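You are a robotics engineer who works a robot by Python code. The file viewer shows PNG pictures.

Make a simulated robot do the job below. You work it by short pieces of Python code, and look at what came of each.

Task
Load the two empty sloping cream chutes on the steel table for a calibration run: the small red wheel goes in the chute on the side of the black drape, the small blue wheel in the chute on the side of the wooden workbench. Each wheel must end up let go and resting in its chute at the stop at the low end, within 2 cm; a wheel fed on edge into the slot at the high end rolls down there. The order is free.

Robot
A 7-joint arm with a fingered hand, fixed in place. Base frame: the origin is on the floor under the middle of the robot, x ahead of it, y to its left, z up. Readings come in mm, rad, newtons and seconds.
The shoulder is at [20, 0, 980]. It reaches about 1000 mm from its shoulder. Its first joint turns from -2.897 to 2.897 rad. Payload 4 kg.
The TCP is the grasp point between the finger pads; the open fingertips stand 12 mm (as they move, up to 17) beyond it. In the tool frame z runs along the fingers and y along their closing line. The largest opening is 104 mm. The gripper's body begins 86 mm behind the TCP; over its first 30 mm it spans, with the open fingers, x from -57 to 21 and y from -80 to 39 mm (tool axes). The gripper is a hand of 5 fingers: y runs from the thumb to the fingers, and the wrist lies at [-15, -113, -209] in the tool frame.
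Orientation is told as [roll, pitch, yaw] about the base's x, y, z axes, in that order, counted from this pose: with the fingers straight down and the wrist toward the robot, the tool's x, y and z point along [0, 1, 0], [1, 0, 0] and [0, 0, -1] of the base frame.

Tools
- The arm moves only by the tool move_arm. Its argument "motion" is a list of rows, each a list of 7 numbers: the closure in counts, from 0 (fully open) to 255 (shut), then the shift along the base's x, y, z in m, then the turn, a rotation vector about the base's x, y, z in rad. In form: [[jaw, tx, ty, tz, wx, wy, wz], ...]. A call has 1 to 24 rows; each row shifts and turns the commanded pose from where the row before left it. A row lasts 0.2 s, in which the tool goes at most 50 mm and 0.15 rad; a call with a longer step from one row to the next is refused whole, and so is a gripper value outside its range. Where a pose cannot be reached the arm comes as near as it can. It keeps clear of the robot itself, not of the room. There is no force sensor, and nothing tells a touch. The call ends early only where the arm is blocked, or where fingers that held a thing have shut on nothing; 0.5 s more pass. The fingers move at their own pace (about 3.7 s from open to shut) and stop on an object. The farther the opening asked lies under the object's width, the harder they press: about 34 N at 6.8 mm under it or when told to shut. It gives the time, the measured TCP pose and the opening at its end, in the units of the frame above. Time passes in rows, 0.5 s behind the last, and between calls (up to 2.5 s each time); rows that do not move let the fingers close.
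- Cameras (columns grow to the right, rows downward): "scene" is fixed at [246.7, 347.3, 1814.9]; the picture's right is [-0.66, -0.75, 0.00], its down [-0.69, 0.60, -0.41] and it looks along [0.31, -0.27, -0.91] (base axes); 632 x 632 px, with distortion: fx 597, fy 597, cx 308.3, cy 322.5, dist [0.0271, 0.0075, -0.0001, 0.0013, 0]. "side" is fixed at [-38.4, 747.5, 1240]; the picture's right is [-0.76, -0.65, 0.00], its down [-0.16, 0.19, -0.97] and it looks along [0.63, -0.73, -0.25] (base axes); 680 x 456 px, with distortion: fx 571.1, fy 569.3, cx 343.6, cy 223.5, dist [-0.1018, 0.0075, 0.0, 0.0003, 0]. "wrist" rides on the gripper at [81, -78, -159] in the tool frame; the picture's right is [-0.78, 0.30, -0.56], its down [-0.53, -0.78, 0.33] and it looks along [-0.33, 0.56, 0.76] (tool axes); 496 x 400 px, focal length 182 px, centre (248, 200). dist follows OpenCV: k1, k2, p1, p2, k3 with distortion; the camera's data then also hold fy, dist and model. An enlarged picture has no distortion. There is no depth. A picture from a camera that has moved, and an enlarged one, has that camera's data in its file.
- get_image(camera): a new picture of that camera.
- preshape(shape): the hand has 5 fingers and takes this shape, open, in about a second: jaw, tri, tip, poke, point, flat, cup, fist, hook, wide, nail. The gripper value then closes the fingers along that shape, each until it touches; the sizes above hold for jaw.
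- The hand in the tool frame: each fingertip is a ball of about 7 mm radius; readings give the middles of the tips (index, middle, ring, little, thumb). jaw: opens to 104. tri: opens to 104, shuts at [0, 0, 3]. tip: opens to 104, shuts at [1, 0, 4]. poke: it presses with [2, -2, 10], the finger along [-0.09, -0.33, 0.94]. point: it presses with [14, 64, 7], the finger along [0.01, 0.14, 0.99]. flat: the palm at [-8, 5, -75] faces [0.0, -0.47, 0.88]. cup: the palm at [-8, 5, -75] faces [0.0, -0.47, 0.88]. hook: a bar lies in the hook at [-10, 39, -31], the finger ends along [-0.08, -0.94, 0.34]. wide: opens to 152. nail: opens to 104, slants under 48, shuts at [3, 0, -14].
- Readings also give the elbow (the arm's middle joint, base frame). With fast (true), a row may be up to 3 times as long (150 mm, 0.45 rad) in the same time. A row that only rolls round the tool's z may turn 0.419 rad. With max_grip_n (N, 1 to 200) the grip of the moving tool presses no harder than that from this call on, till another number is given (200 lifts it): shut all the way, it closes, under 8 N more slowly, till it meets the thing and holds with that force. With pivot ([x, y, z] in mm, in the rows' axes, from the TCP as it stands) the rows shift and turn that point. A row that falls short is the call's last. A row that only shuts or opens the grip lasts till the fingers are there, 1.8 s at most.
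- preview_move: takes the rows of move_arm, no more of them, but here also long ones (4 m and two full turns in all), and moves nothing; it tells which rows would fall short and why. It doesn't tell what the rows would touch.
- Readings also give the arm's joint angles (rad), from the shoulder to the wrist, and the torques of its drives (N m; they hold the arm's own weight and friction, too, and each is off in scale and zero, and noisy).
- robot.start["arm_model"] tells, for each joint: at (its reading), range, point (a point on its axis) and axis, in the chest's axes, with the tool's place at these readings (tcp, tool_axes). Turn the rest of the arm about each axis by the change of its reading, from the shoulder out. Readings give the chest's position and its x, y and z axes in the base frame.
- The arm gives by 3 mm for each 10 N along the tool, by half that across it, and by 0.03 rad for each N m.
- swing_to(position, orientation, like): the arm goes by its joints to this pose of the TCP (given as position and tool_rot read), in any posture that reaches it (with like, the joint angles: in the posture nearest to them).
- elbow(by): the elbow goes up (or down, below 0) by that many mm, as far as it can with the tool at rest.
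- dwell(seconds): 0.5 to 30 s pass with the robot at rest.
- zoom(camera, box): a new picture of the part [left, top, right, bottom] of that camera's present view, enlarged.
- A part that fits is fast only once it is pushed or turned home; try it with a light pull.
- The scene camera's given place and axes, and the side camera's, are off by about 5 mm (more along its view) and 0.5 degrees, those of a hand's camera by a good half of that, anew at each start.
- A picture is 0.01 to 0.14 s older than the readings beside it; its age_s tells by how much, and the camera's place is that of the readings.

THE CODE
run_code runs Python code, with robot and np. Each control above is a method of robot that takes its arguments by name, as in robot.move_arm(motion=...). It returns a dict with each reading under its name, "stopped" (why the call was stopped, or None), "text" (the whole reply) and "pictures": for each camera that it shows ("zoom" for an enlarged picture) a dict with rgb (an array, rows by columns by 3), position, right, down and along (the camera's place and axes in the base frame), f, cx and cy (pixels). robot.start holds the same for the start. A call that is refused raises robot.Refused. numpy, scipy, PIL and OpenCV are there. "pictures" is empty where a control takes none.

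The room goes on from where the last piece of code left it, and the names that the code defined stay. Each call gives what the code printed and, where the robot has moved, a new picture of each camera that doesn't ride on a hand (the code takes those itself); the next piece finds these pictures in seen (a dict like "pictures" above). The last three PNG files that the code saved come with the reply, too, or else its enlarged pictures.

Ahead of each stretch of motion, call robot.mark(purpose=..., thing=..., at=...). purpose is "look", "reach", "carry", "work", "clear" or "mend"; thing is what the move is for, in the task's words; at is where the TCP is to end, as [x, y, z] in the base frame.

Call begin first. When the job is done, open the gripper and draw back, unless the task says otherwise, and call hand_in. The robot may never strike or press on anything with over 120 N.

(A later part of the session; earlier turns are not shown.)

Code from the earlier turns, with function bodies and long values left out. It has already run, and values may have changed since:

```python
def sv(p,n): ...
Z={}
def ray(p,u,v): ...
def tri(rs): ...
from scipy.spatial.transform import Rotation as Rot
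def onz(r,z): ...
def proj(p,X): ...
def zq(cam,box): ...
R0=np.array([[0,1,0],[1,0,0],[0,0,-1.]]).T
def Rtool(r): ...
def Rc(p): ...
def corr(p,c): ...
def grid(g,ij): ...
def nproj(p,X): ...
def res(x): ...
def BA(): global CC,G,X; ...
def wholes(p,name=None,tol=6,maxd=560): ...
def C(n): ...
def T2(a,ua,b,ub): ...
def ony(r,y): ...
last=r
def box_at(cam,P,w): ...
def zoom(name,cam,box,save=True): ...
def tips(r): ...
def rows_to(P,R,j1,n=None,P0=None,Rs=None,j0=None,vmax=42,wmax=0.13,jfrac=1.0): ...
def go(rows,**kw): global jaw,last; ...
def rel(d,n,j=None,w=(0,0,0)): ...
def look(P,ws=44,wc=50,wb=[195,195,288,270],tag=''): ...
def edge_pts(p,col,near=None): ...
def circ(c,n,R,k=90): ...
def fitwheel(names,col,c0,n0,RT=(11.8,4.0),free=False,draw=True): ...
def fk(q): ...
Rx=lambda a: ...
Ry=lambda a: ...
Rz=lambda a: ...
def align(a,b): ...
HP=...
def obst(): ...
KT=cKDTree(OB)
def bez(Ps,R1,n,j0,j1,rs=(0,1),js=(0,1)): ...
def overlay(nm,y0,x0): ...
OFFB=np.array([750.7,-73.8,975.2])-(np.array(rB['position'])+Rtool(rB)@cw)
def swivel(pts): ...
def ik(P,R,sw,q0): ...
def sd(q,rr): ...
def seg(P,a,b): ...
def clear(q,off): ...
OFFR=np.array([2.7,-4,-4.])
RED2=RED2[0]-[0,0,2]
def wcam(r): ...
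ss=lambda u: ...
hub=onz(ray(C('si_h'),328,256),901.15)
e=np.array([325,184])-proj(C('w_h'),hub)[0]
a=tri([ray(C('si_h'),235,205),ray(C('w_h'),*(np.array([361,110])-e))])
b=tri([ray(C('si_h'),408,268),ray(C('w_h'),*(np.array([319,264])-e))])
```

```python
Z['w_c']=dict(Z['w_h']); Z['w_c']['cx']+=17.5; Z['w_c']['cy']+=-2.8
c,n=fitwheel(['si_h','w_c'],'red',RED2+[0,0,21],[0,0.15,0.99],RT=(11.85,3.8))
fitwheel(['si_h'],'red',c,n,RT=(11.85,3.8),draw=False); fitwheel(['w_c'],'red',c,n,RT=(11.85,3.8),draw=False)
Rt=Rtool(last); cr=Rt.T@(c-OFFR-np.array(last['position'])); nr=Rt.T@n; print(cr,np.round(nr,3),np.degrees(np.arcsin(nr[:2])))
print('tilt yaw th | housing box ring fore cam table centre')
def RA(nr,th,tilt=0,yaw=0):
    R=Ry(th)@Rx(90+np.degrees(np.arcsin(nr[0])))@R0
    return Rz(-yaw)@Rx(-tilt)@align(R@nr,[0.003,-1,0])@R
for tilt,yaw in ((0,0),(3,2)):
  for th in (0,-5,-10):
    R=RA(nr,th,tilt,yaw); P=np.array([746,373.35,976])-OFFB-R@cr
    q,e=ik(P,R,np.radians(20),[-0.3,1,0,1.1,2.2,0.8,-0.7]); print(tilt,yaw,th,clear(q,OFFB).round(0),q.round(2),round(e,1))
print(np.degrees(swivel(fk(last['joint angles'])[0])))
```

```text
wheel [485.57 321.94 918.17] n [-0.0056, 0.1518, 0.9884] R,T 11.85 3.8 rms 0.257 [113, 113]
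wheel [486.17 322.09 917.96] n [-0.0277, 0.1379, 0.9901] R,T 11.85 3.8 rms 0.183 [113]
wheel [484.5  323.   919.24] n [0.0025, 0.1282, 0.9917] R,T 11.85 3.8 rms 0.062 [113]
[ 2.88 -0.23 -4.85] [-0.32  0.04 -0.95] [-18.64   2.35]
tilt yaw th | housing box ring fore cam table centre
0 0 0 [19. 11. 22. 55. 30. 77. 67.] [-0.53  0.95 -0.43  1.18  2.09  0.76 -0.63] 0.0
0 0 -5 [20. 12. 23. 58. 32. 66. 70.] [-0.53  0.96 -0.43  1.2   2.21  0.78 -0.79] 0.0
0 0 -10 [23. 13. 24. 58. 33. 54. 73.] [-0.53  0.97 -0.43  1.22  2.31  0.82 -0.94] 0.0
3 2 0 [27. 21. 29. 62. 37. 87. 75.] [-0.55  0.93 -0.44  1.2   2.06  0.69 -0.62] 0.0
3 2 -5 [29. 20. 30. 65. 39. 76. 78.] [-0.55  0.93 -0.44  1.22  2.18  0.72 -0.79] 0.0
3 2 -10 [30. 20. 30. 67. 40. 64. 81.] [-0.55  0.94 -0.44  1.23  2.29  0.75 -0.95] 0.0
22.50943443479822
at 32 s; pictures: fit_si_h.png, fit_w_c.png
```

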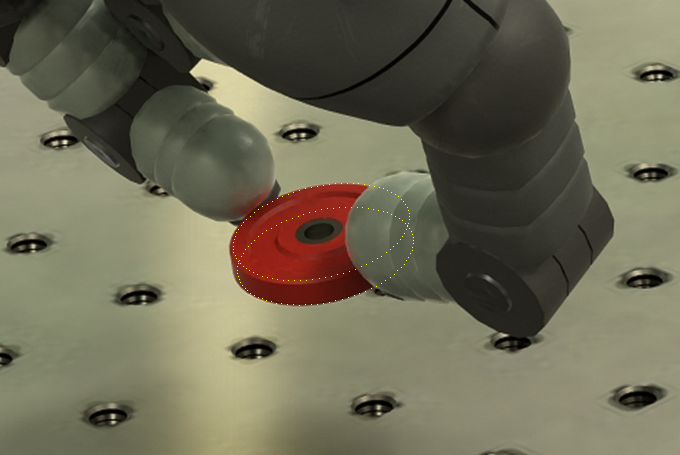

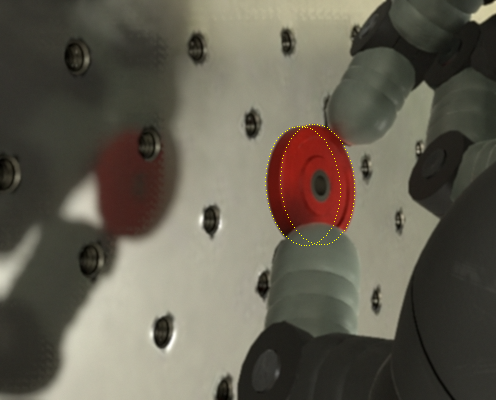

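```python
cr=np.array([2.9,-0.5,-6.8]); R1=RA(nr,0,0,0.7)
P0=np.array(last['position']); P3=np.array([740,373,999])-OFFB-R1@cr; print(P3,np.degrees(Rot.from_matrix(R1@R0.T).as_euler('xyz')))
rows,poses=bez([P0,P0+[10,0,120],P3+[-85,-3,70],P3],R1,22,255,255,rs=(0.04,0.95))
q=np.array(last['joint angles'])
for (P,R),row in zip(poses[1:],rows):
    q,e=ik(P,R,np.radians(15),q)
    H=P+OFFB+HP@R.T; print(P,'chute',round(KT.query(H)[0].min(),1),clear(q,OFFB).round(0),q.round(2),round(np.linalg.norm(row[1:4])*1000),round(np.linalg.norm(row[4:]),3))
print(robot.preview_move(motion=rows)['text'])
```

```text
[738.02 380.73 994.77] [71.34 -0.   -2.87]
[483.78 321.21 921.17] chute 53.6 [348. 327. 239. 359. 332. 160. 400.] [-1.2   0.58 -0.48  1.58 -0.69  0.89  0.99] 2 0.0
[484.45 321.28 926.82] chute 54.3 [346. 326. 238. 357. 330. 167. 398.] [-1.21  0.57 -0.48  1.58 -0.67  0.89  0.98] 6 0.015
[486.02 321.57 935.69] chute 56.6 [342. 321. 236. 354. 326. 178. 394.] [-1.21  0.54 -0.5   1.58 -0.64  0.87  0.97] 9 0.038
[489.09 322.32 947.26] chute 61.5 [335. 315. 231. 348. 319. 194. 387.] [-1.21  0.52 -0.52  1.58 -0.6   0.84  0.94] 12 0.059
[494.37 323.76 960.76] chute 69.4 [326. 306. 225. 340. 310. 211. 378.] [-1.21  0.48 -0.55  1.58 -0.53  0.8   0.91] 15 0.076
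[502.51 326.14 975.26] chute 76.1 [314. 296. 216. 331. 298. 229. 366.] [-1.19  0.46 -0.58  1.58 -0.45  0.75  0.86] 17 0.092
[513.88 329.55 989.64] chute 81.7 [300. 282. 206. 319. 283. 245. 352.] [-1.17  0.44 -0.6   1.56 -0.33  0.7   0.8 ] 19 0.104
[ 528.41  333.95 1002.85] chute 89.2 [283. 265. 192. 305. 266. 259. 335.] [-1.13  0.42 -0.61  1.55 -0.19  0.64  0.72] 20 0.114
[ 545.68  339.12 1014.08] chute 95.0 [263. 243. 176. 288. 247. 269. 315.] [-1.07  0.43 -0.6   1.52 -0.02  0.59  0.62] 21 0.122
[ 565.03  344.8  1022.85] chute 96.9 [240. 219. 160. 269. 225. 276. 292.] [-1.    0.44 -0.59  1.5   0.19  0.54  0.49] 22 0.127
[ 585.72  350.69 1028.95] chute 94.4 [215. 193. 143. 249. 201. 269. 267.] [-0.92  0.46 -0.56  1.48  0.43  0.5   0.33] 22 0.129
[ 607.04  356.49 1032.37] chute 89.4 [189. 165. 128. 225. 176. 254. 240.] [-0.85  0.49 -0.53  1.45  0.7   0.48  0.15] 22 0.129
[ 628.32  361.96 1033.26] chute 82.1 [163. 138. 115. 197. 151. 236. 211.] [-0.77  0.53 -0.5   1.43  0.98  0.48 -0.04] 22 0.126
[ 648.94  366.88 1031.82] chute 70.2 [138. 114. 100. 171. 126. 218. 183.] [-0.7   0.58 -0.46  1.4   1.24  0.5  -0.21] 21 0.12
[ 668.33  371.1  1028.38] chute 58.9 [117.  94.  85. 148. 103. 198. 156.] [-0.65  0.64 -0.43  1.37  1.46  0.53 -0.35] 20 0.112
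[ 685.98  374.51 1023.36] chute 51.1 [ 93.  74.  70. 125.  84. 176. 133.] [-0.6   0.69 -0.41  1.34  1.65  0.57 -0.46] 19 0.102
[ 701.44  377.06 1017.29] chute 43.6 [ 69.  55.  57. 103.  69. 155. 115.] [-0.56  0.74 -0.38  1.31  1.79  0.61 -0.53] 17 0.089
[ 714.39  378.81 1010.82] chute 34.8 [ 52.  42.  47.  86.  58. 135. 101.] [-0.53  0.79 -0.37  1.28  1.9   0.65 -0.58] 15 0.073
[ 724.61  379.88 1004.64] chute 25.9 [ 41.  32.  39.  76.  49. 118.  91.] [-0.51  0.83 -0.35  1.25  1.97  0.67 -0.61] 12 0.054
[731.99 380.43 999.48] chute 20.3 [ 34.  26.  33.  69.  43. 106.  84.] [-0.5   0.86 -0.35  1.23  2.02  0.69 -0.63] 9 0.034
[736.49 380.67 996.01] chute 16.7 [ 29.  22.  29.  65.  39. 101.  79.] [-0.49  0.88 -0.34  1.21  2.03  0.7  -0.63] 6 0.01
[738.02 380.73 994.77] chute 15.5 [28. 21. 28. 63. 38. 99. 78.] [-0.49  0.89 -0.34  1.2   2.03  0.7  -0.63] 2 0.0
every row is in reach
fingertips at the last pose, as now bent (base frame): [[752.0, 367.0, 1001.0], [731.0, 327.0, 1003.0], [728.0, 314.0, 989.0], [727.0, 305.0, 981.0], [718.0, 368.0, 1000.0]]
at 32 s; pictures: scene, side
```

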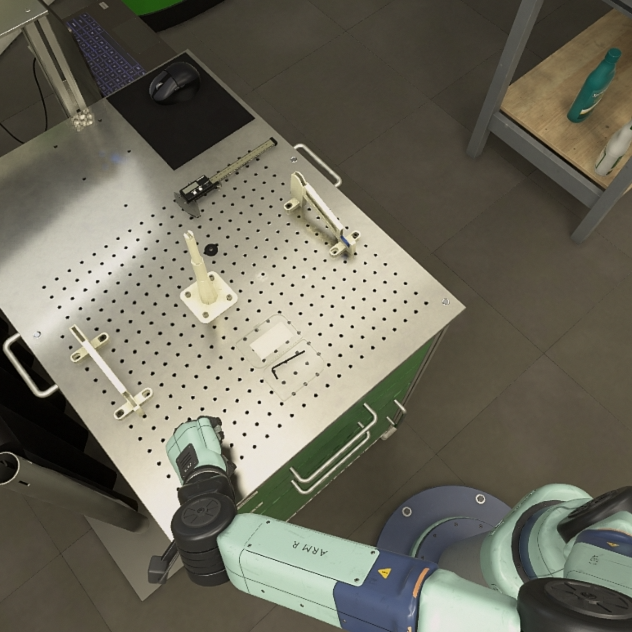

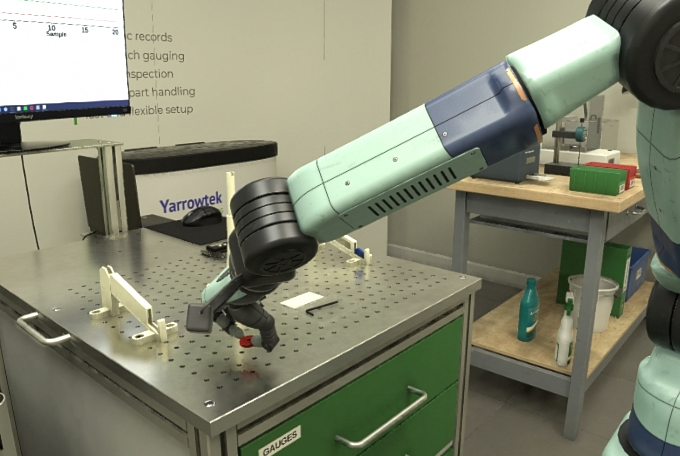

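```python
robot.mark(purpose='carry',thing='small red wheel',at=P3.round().tolist())
r=go(rows)
cp=np.array(r['position'])+OFFB+Rtool(r)@cr; print(cp,clear(r['joint angles'],OFFB).round(0))
look(cp-[-4,0,8],ws=80,wc=56)
```

```text
t: 36.7
position: [737.1, 379.0, 993.2]
tool_rot: [1.252, 0.001, -0.047]
grip_width: 16.9
shape: nail
fingertips: [[3.2, 14.7, -13.0], [-7.7, -3.3, -53.6], [-24.9, -5.9, -60.5], [-36.3, -7.2, -67.0], [2.1, -17.5, -13.8]]
joint angles: [0.218, 1.115, 1.042, 1.21, 0.857, 0.077, -0.438]
joint torques: [0.48, -23.61, 8.77, -6.1, -0.08, 0.14, -0.08]
elbow: [354.0, -73.4, 1142.9]
joints allow a turn about the tool's z of: [1.571, -1.745]
chest position: [-0.6, 0.1, 979.5]
chest axes: [[1.0, 0.0, 0.0], [0.0, 1.0, 0.0], [0.0, 0.0, 1.0]]
stopped None
[739.1  371.24 997.39] [31. 24. 28. 51. 38. 99. 78.]
at 37 s; pictures: scene, side, si_h.png, sc_h.png, w_h.png
```

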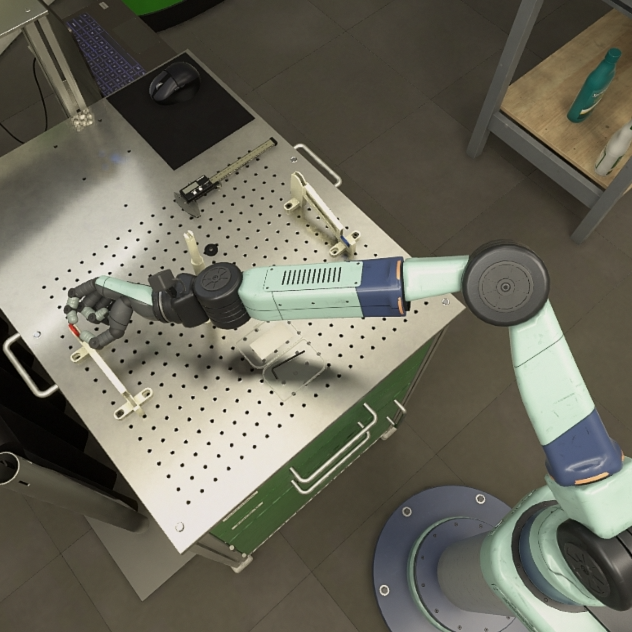

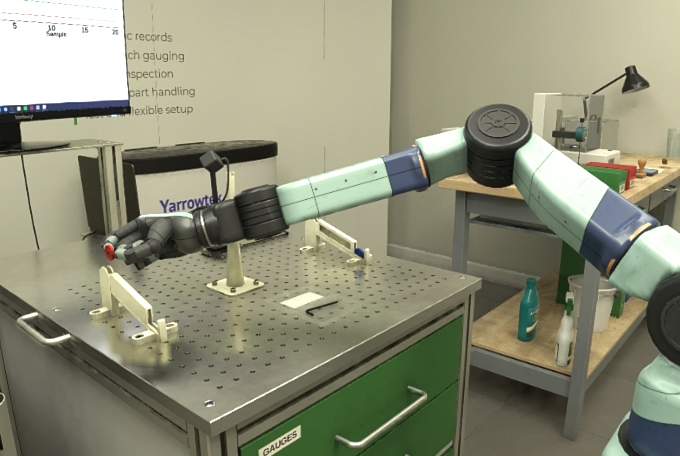

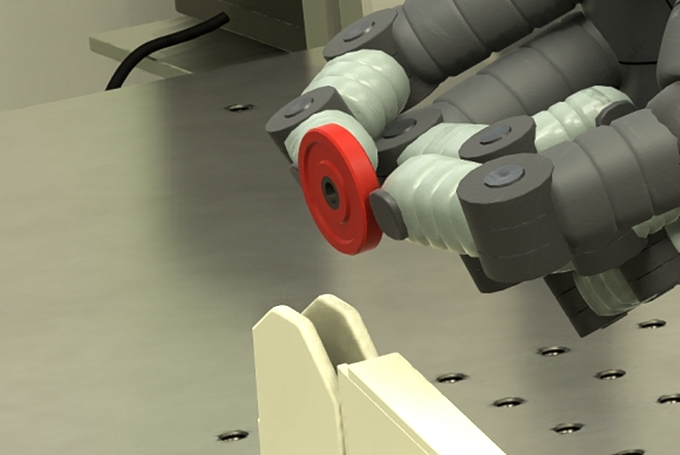

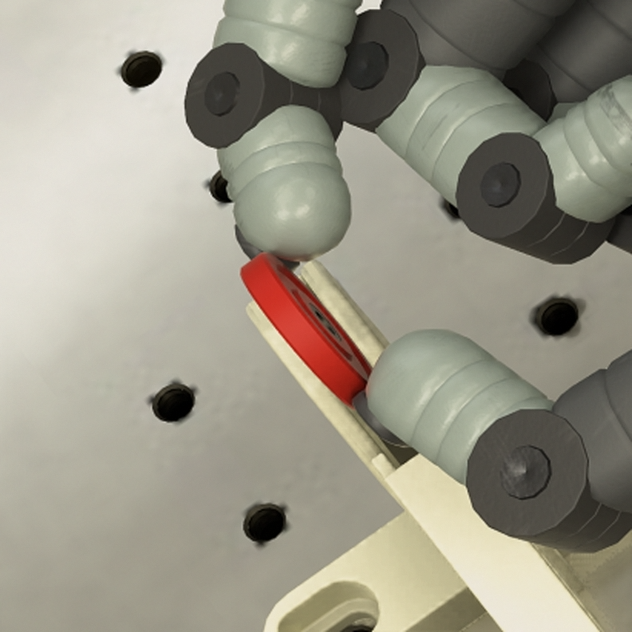

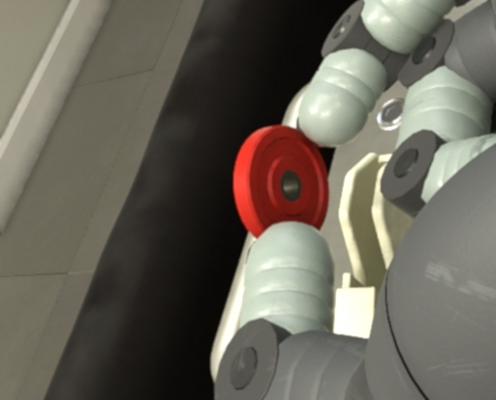

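```python
c,n=fitwheel(['si_h','sc_h'],'red',cp,[0,-1,0],free=True,draw=False)
c,n=fitwheel(['si_h','sc_h'],'red',cp,[0,-1,0],RT=(11.85,3.8))
Rt=Rtool(last); cr=Rt.T@(c-OFFB-np.array(last['position'])); nr=Rt.T@n; print(cr,np.round(nr,3),np.degrees(np.arcsin(nr[:2])))
print('thumb',T2('sc_h',(424,383),'si_h',(420,196)),'index',T2('sc_h',(301,211),'si_h',(342,150)))
sw=swivel(fk(last['joint angles'])[0]); print(np.degrees(sw), fk(last['joint angles'])[2])
for tilt,yaw in ((0,0),(3,1),(5,2)):
  for th in (0,-5):
   for s in (sw,0):
    R=RA(nr,th,tilt,yaw); P=np.array([746,373.35,976])-OFFB-R@cr
    q,e=ik(P,R,s,[0,1,0.5,1.1,1.8,0.5,-0.9]); print(tilt,yaw,th,clear(q,OFFB).round(0),q.round(2),round(e,1))
zoom('sc_arm','scene',[135,215,260,340])
```

```text
wheel [737.94 372.94 997.36] n [-0.0203, -0.9963, 0.0836] R,T 11.72 3.94 rms 0.171 [122, 139]
wheel [737.88 372.95 997.35] n [-0.0202, -0.996, 0.0874] R,T 11.85 3.8 rms 0.182 [122, 139]
[ 3.37 -1.79 -5.21] [-0.23  0.03 -0.97] [-13.24   1.52]
thumb (array([721.87, 366.01, 997.62]), 0.33) index (array([ 751.98,  364.92, 1000.13]), 0.25)
-51.24413714409529 [736.2  380.71 993.29]
0 0 0 [10.  3. 18. 42. 25. 56. 62.] [ 0.2   1.18  1.    1.17  1.38  0.19 -0.95] 0.0
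0 0 0 [11.  4. 18. 46. 25. 56. 62.] [-0.28  0.94 -0.    1.17  2.01  0.67 -0.8 ] 0.0
0 0 -5 [12.  6. 18. 45. 26. 48. 64.] [ 0.21  1.19  1.    1.18  1.65  0.24 -1.29] 0.0
0 0 -5 [13.  4. 18. 47. 26. 45. 64.] [-0.28  0.95 -0.    1.19  2.11  0.71 -0.96] 0.0
3 1 0 [14.  8. 21. 42. 29. 66. 66.] [ 0.2   1.16  1.01  1.18  1.28  0.13 -0.87] 0.0
3 1 0 [15.  8. 21. 51. 29. 67. 66.] [-0.29  0.92 -0.    1.18  1.97  0.61 -0.79] 0.0
3 1 -5 [16. 10. 21. 47. 29. 58. 68.] [ 0.21  1.17  1.01  1.19  1.67  0.18 -1.33] 0.0
3 1 -5 [16.  8. 21. 51. 29. 56. 68.] [-0.29  0.93 -0.    1.19  2.08  0.65 -0.96] 0.0
5 2 0 [19. 12. 24. 43. 33. 73. 70.] [ 0.2   1.15  1.02  1.19  1.2   0.08 -0.8 ] 0.0
5 2 0 [19. 12. 24. 55. 33. 73. 70.] [-0.3   0.91 -0.    1.19  1.95  0.57 -0.79] 0.0
5 2 -5 [20. 14. 24. 50. 33. 66. 71.] [ 0.21  1.16  1.01  1.2   1.75  0.13 -1.42] 0.0
5 2 -5 [20. 12. 24. 55. 33. 63. 71.] [-0.3   0.92 -0.    1.2   2.07  0.61 -0.97] 0.0
at 37 s; pictures: fit_si_h.png, fit_sc_h.png, sc_arm.png
```

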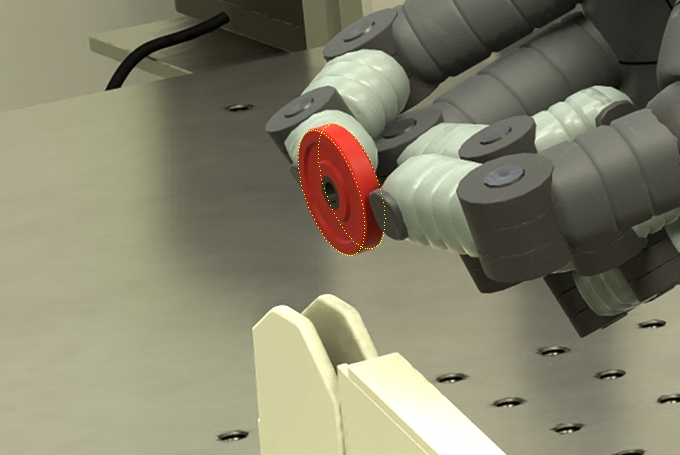

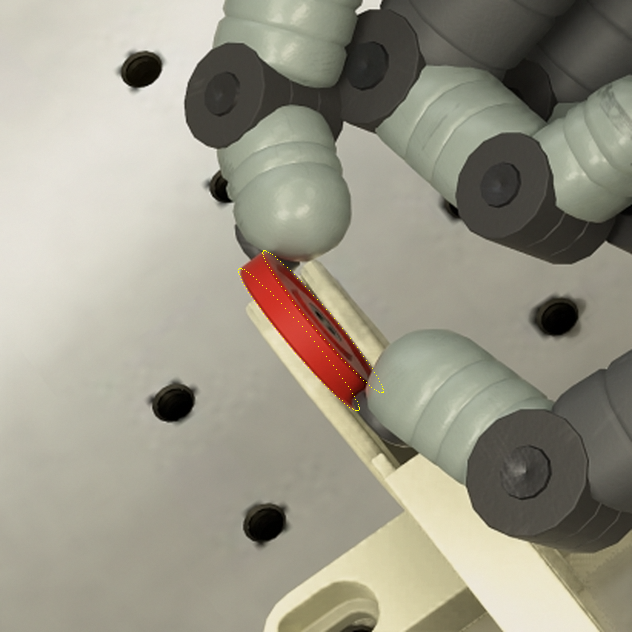

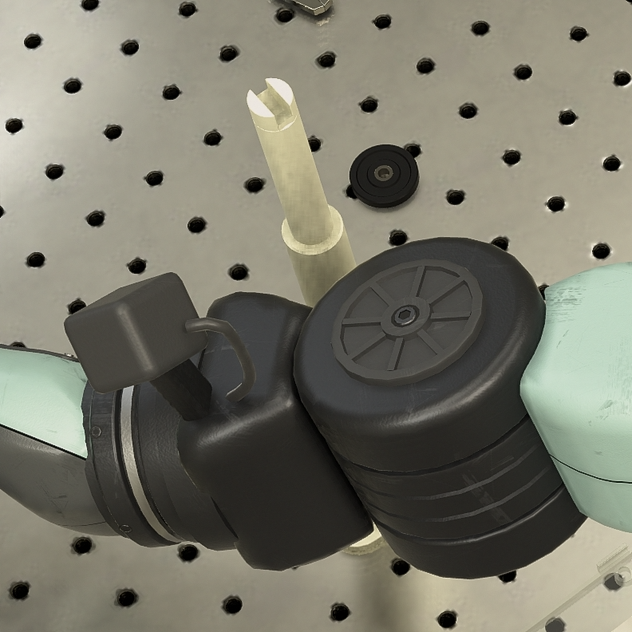

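```python
rows=rel([8.0,0.9,-11.8],5,w=(np.radians(1.3),0,0)); piv=(Rtool(last)@cr).tolist()
robot.mark(purpose='carry',thing='small red wheel',at=[745,380,982])
r=go(rows,pivot=piv)
print(clear(r['joint angles'],OFFB).round(0))
cp=c+[8,0.9,-11.8]
look(cp-[0,0,6],ws=70,wc=50)
c1,n1=fitwheel(['si_h','sc_h'],'red',cp,[0,-1,0],RT=(11.85,3.8),draw=False)
```

```text
t: 38.0
position: [744.4, 381.7, 981.4]
tool_rot: [1.276, 0.0, -0.047]
grip_width: 16.9
shape: nail
fingertips: [[3.2, 14.7, -13.0], [-7.7, -3.3, -53.6], [-24.9, -5.9, -60.5], [-36.3, -7.2, -67.0], [2.1, -17.5, -13.8]]
joint angles: [0.223, 1.18, 1.089, 1.182, 0.836, 0.07, -0.473]
joint torques: [-0.01, -23.89, 8.55, -5.62, -0.08, 0.3, -0.03]
elbow: [362.6, -81.6, 1125.8]
joints allow a turn about the tool's z of: [1.571, -1.571]
chest position: [-0.6, 0.1, 979.5]
chest axes: [[1.0, 0.0, 0.0], [0.0, 1.0, 0.0], [0.0, 0.0, 1.0]]
stopped None
[22. 17. 25. 43. 33. 82. 68.]
wheel [745.16 374.66 986.52] n [-0.0206, -0.9983, 0.0544] R,T 11.85 3.8 rms 0.177 [136, 154]
at 38 s; pictures: scene, side, si_h.png, sc_h.png, w_h.png
```

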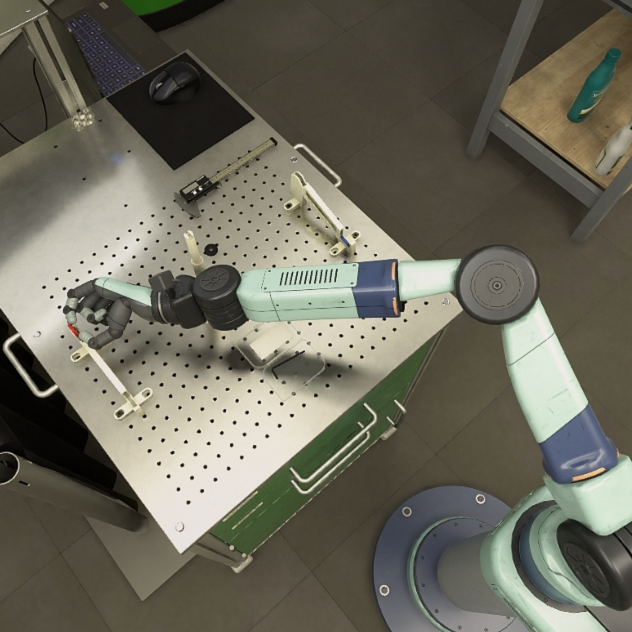

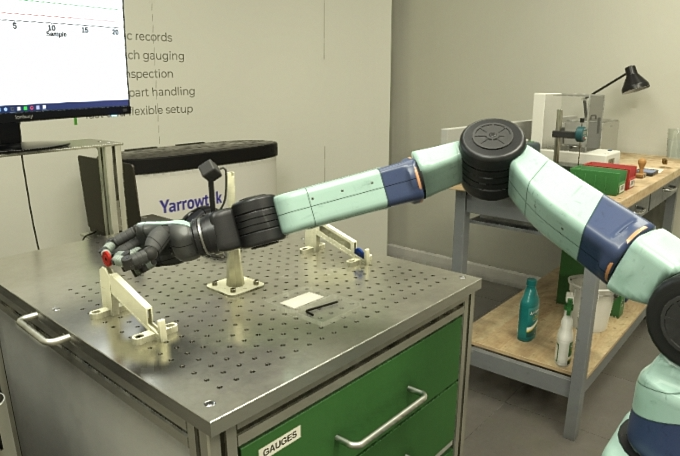

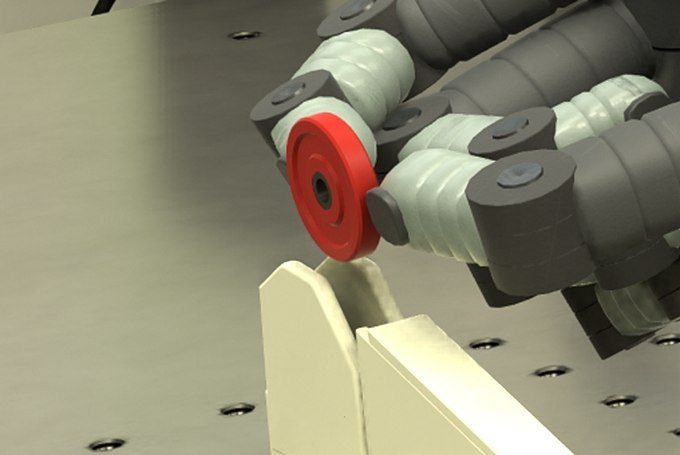

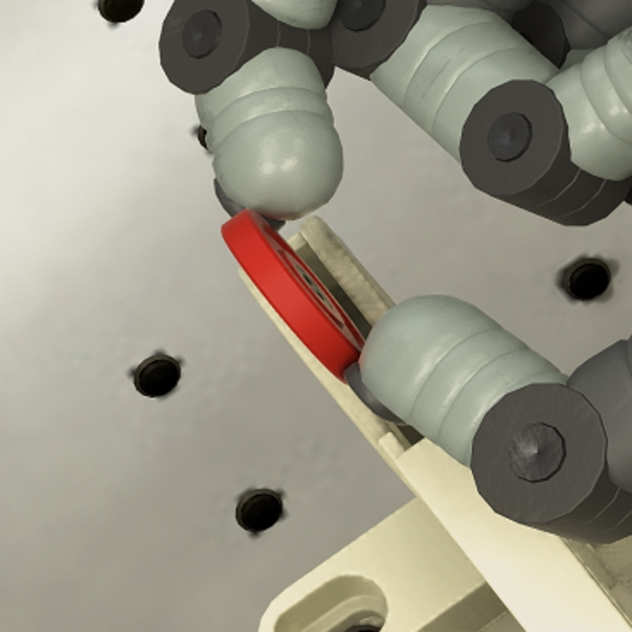

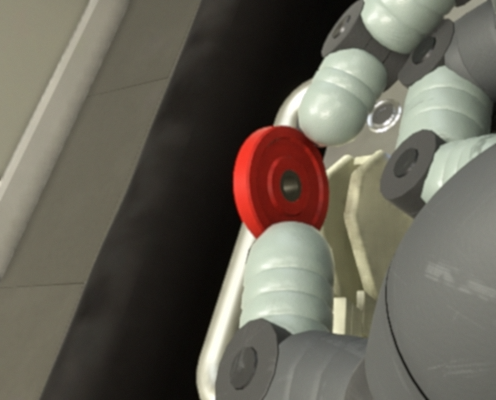

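```python
robot.mark(purpose='carry',thing='small red wheel',at=[746,381,977])
r=go(rel([1.2,-0.85,-4.2],3))
print(clear(r['joint angles'],OFFB).round(0))
cp=c1+[1.2,-0.85,-4.2]
look(cp-[0,0,6],ws=70,wc=50)
c2,n2=fitwheel(['si_h','sc_h'],'red',cp,[0,-1,0],RT=(11.85,3.8),draw=False)
```

```text
t: 38.7
position: [746.1, 382.3, 978.5]
tool_rot: [1.276, 0.0, -0.047]
grip_width: 16.9
shape: nail
fingertips: [[3.2, 14.7, -13.0], [-7.7, -3.3, -53.6], [-24.9, -5.9, -60.5], [-36.3, -7.2, -67.0], [2.1, -17.5, -13.8]]
joint angles: [0.225, 1.19, 1.096, 1.18, 0.831, 0.068, -0.48]
joint torques: [0.31, -23.98, 9.17, -5.66, -0.1, 0.3, -0.07]
elbow: [362.2, -79.7, 1122.3]
joints allow a turn about the tool's z of: [1.571, -1.571]
chest position: [-0.6, 0.1, 979.5]
chest axes: [[1.0, 0.0, 0.0], [0.0, 1.0, 0.0], [0.0, 0.0, 1.0]]
stopped None
[21. 15. 24. 42. 32. 79. 67.]
wheel [746.13 374.19 982.86] n [-0.0206, -0.9983, 0.0543] R,T 11.85 3.8 rms 0.172 [136, 153]
at 39 s; pictures: scene, side, si_h.png, sc_h.png, w_h.png
```

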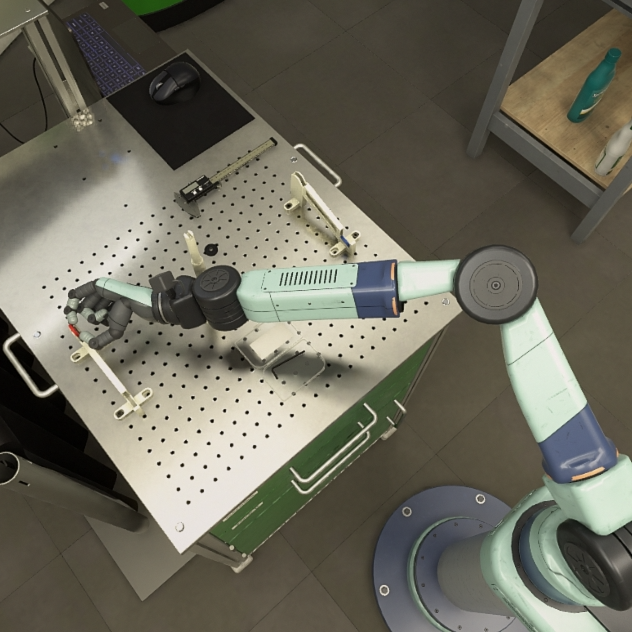

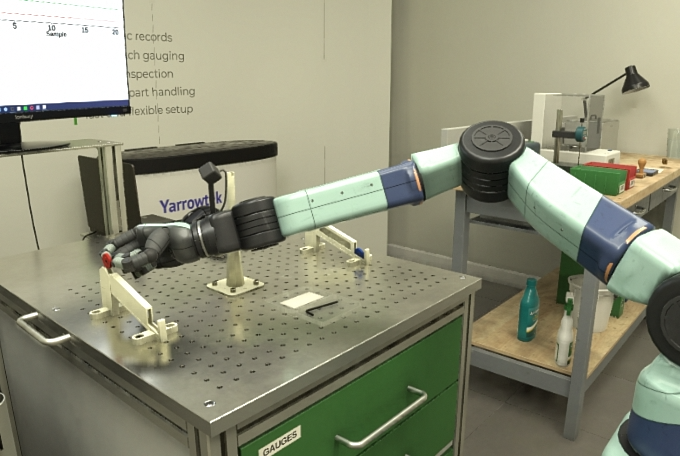

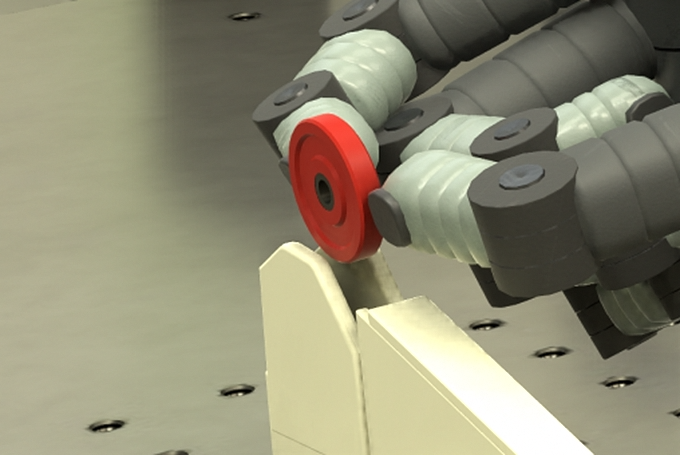

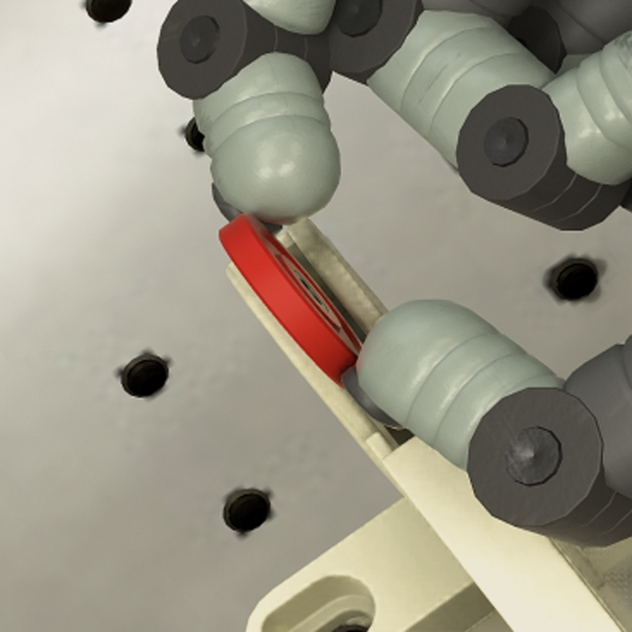

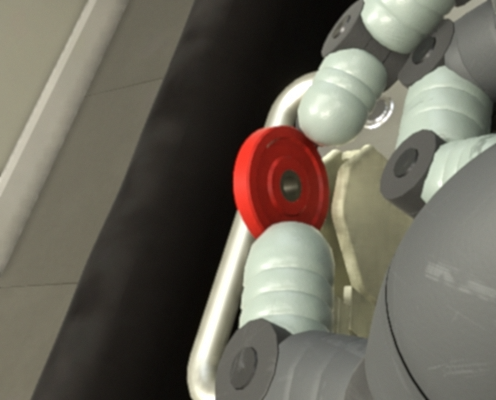

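```python
robot.mark(purpose='carry',thing='small red wheel',at=[747,381,971])
r=go(rel([1.0,-0.4,-7.5],4))
print(clear(r['joint angles'],OFFB).round(0))
cp=c2+[1,-0.4,-7.5]
look(cp-[0,0,3],ws=70,wc=50)
c3,n3=fitwheel(['si_h','sc_h'],'red',cp,[0,-1,0],RT=(11.85,3.8),draw=False)
```

```text
t: 40.1
position: [748.1, 381.2, 972.4]
tool_rot: [1.275, -0.002, -0.048]
grip_width: 17.3
shape: nail
fingertips: [[2.7, 15.8, -13.0], [-8.0, -3.2, -54.2], [-24.9, -5.9, -60.5], [-36.3, -7.2, -67.0], [1.8, -18.0, -14.6]]
joint angles: [0.23, 1.215, 1.112, 1.175, 0.819, 0.063, -0.494]
joint torques: [-0.04, -20.8, 6.29, -2.52, -0.35, 0.1, -0.24]
elbow: [366.7, -80.8, 1114.1]
joints allow a turn about the tool's z of: [1.571, -1.571]
chest position: [-0.7, 0.1, 979.5]
chest axes: [[1.0, 0.0, 0.0001], [0.0, 1.0, 0.0], [-0.0001, 0.0, 1.0]]
stopped None
[18. 12. 22. 40. 30. 71. 65.]
wheel [747.13 373.73 975.38] n [-0.0352, -0.9977, -0.0573] R,T 11.85 3.8 rms 0.656 [107, 122]
at 40 s; pictures: scene, side, si_h.png, sc_h.png, w_h.png
```

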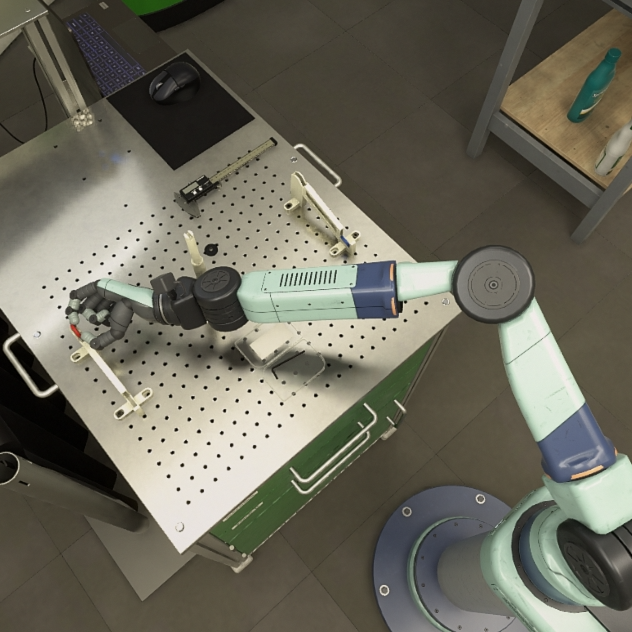

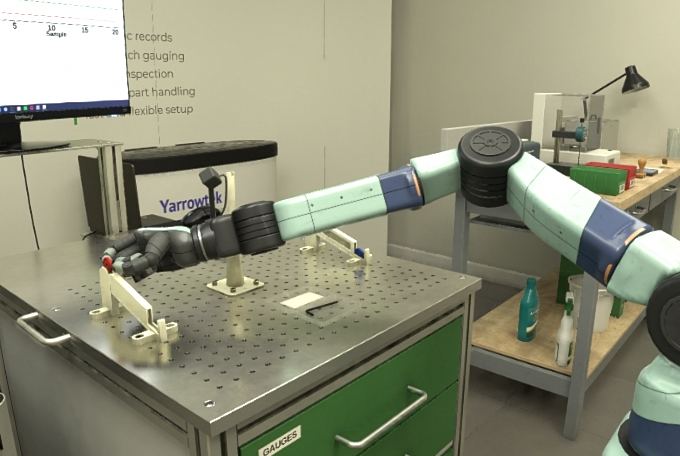

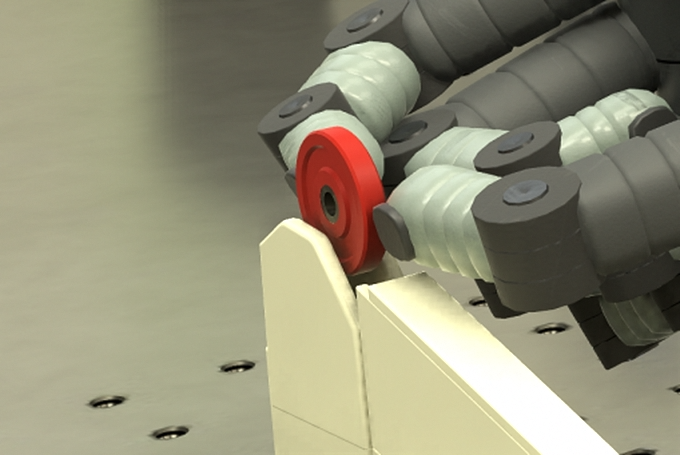

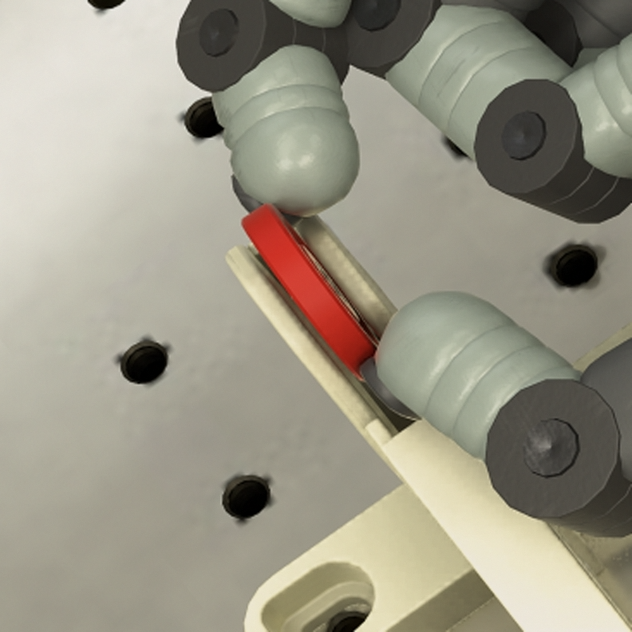

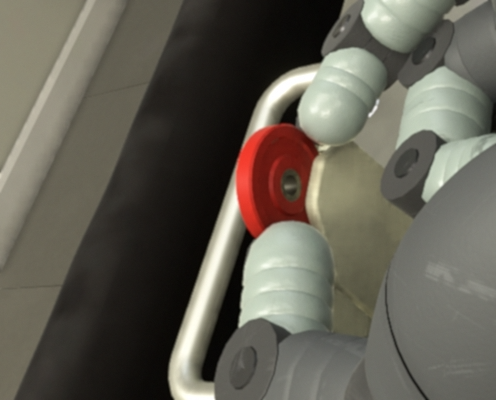

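```python
robot.mark(purpose='clear',thing='small red wheel',at=[748,381,972])
r=go([[169,0,0,0,0,0,0]])
zoom('si_A2','side',[80,240,200,350]); zoom('sc_A2','scene',[50,300,180,430])
```

```text
t: 41.4
position: [747.2, 380.5, 968.8]
tool_rot: [1.276, 0.001, -0.05]
grip_width: 36.1
shape: nail
fingertips: [[1.2, 25.0, -14.1], [-7.5, -3.2, -46.3], [-24.8, -7.5, -55.3], [-36.6, -8.3, -61.6], [0.3, -25.9, -14.5]]
joint angles: [0.232, 1.218, 1.114, 1.178, 0.819, 0.059, -0.497]
joint torques: [-0.18, -24.99, 8.85, -5.03, -0.02, 0.28, 0.0]
elbow: [366.7, -83.1, 1112.0]
joints allow a turn about the tool's z of: [1.571, -1.571]
chest position: [-0.6, 0.1, 979.5]
chest axes: [[1.0, 0.0, 0.0], [0.0, 1.0, 0.0], [0.0, 0.0, 1.0]]
stopped None
at 42 s; pictures: scene, side, si_A2.png, sc_A2.png
```

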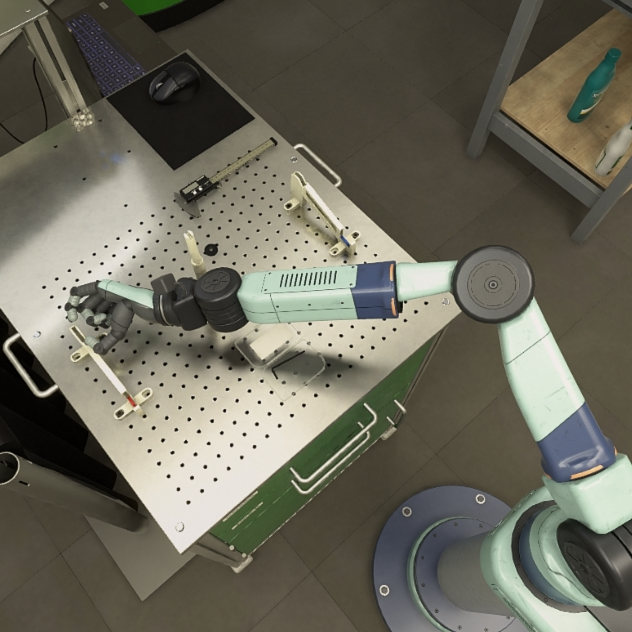

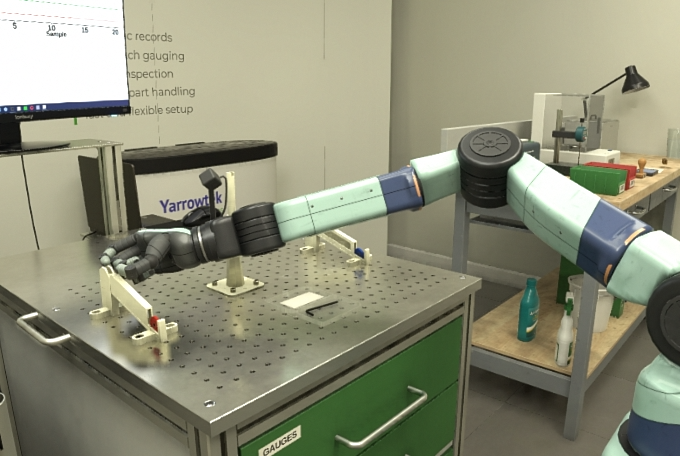

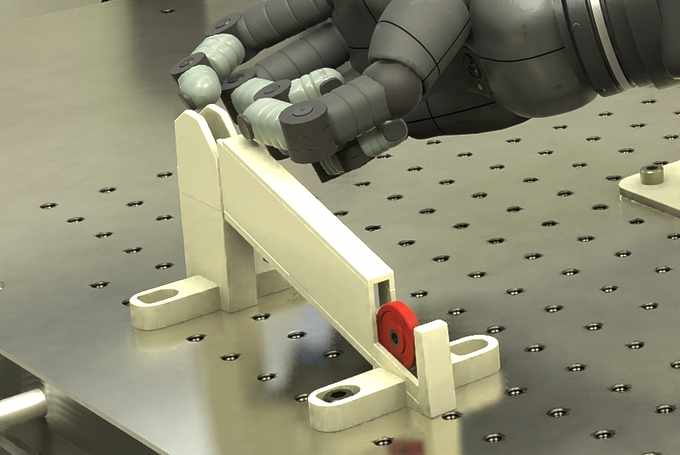

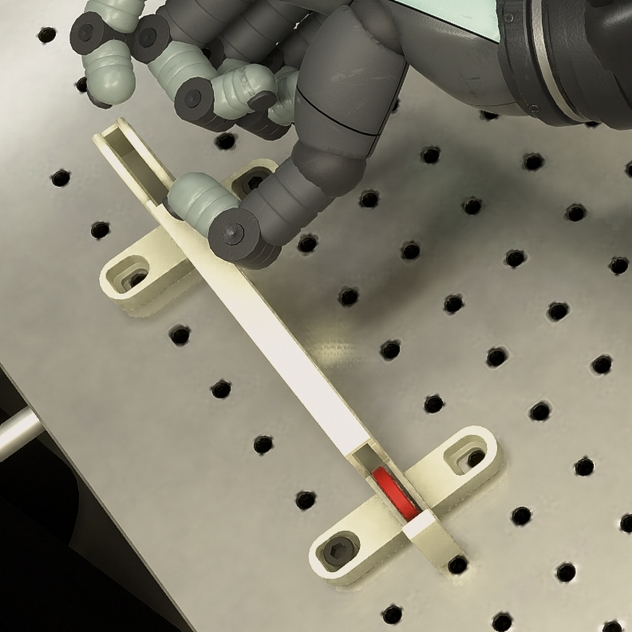

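```python
P0=np.array(last['position']); P3=np.array([640,365,1100.]); R1=Rx(-18)@Rtool(last)
rows,poses=bez([P0,P0+[-15,0,60],P3+[50,5,-35],P3],R1,14,169,0,rs=(0.1,1),js=(0.15,0.95))
q=np.array(last['joint angles']); sw=swivel(fk(q)[0]); mn=[]
for (P,R) in poses[1:]:
    q,e=ik(P,R,sw,q); mn.append(clear(q,OFFB)[:5].min())
print(np.round(mn)); pv=robot.preview_move(motion=rows)['text']; print(pv)
if min(mn)>9 and pv.startswith('every row'):
    robot.mark(purpose='clear',thing='small red wheel',at=P3.tolist())
    r=go(rows)
    zoom('si_A3','side',box_at('side',[625,373,920],70)); zoom('sc_A3','scene',box_at('scene',[625,373,920],50)); zoom('sc_B3','scene',box_at('scene',[627,-75,920],50))
    zoom('si_B3','side',box_at('side',[627,-75,920],50),save=False)
    fitwheel(['si_A3','sc_A3'],'red',[624,373,917],[0,-1,0],draw=False)
    try: fitwheel(['si_B3','sc_B3'],'blue',[625,-75,917],[0,-1,0],draw=False)
    except Exception as ex: print(ex)
    print('stops',T2('sc_A',(467,534),'si_A',(452,284)),T2('sc_B',(498,498),'si_B',(461,246)))
```

```text
[ 13.  19.  16.  21.  32.  42.  51.  61.  71.  82.  92.  99. 104. 105.]
every row is in reach
fingertips at the last pose, as now bent (base frame): [[665.0, 353.0, 1111.0], [635.0, 322.0, 1122.0], [630.0, 306.0, 1112.0], [629.0, 294.0, 1107.0], [615.0, 354.0, 1110.0]]
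t: 44.9
position: [641.1, 363.6, 1101.2]
tool_rot: [0.962, -0.015, -0.056]
grip_width: 96.5
shape: nail
fingertips: [[-0.9, 57.1, 3.3], [-7.5, -3.2, -46.3], [-25.2, -6.6, -55.5], [-36.6, -8.3, -61.6], [0.0, -58.8, 1.7]]
joint angles: [-0.117, 0.48, 0.356, 1.415, 0.78, 0.312, 0.106]
joint torques: [0.28, -18.63, 2.65, -9.94, 0.43, -0.47, -0.06]
elbow: [191.1, 21.7, 1317.5]
joints allow a turn about the tool's z of: [1.745, -2.618]
chest position: [-0.6, 0.1, 979.5]
chest axes: [[1.0, 0.0, 0.0], [0.0, 1.0, 0.0], [0.0, 0.0, 1.0]]
stopped None
wheel [622.6  373.27 917.14] n [-0.005, -1.0, 0.0068] R,T 11.8 4.0 rms 0.751 [116, 99]
wheel [625.24 -74.63 916.91] n [0.0152, -0.9017, 0.4321] R,T 11.8 4.0 rms 1.286 [149, 91]
stops (array([607.84, 372.94, 928.3 ]), 0.08) (array([609.68, -74.7 , 928.31]), 0.0)
at 46 s; pictures: scene, side, si_A3.png, sc_A3.png, sc_B3.png
```

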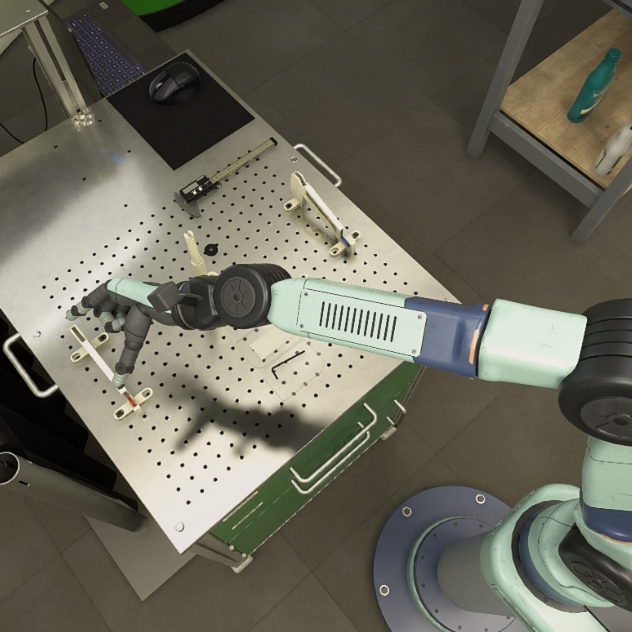

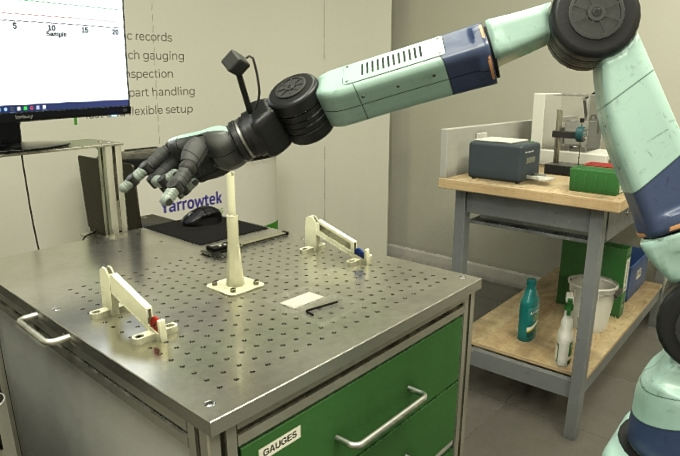

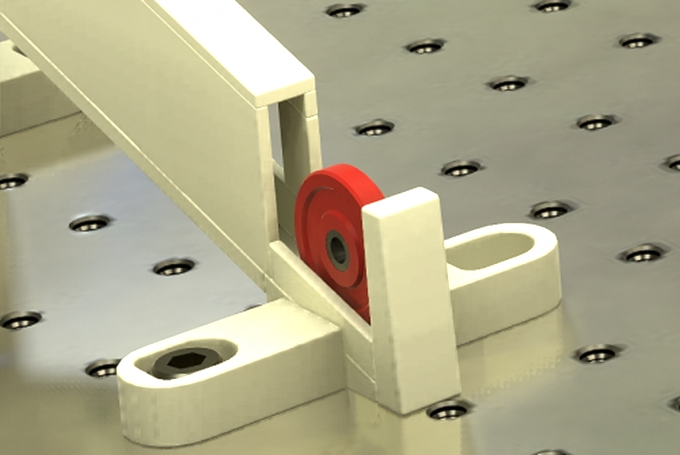

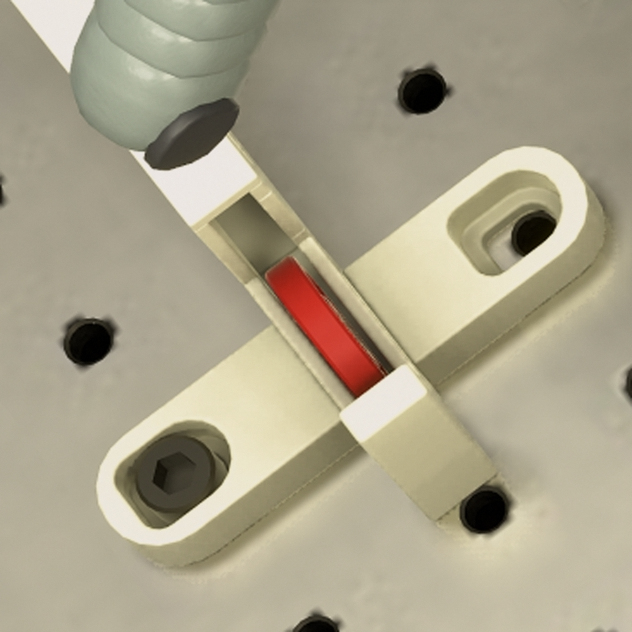

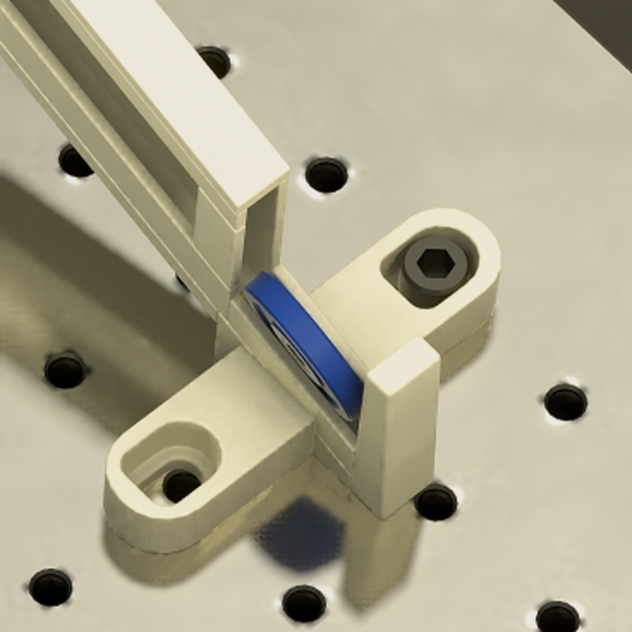

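Request:
hand_in()

```text
Handed in.
```

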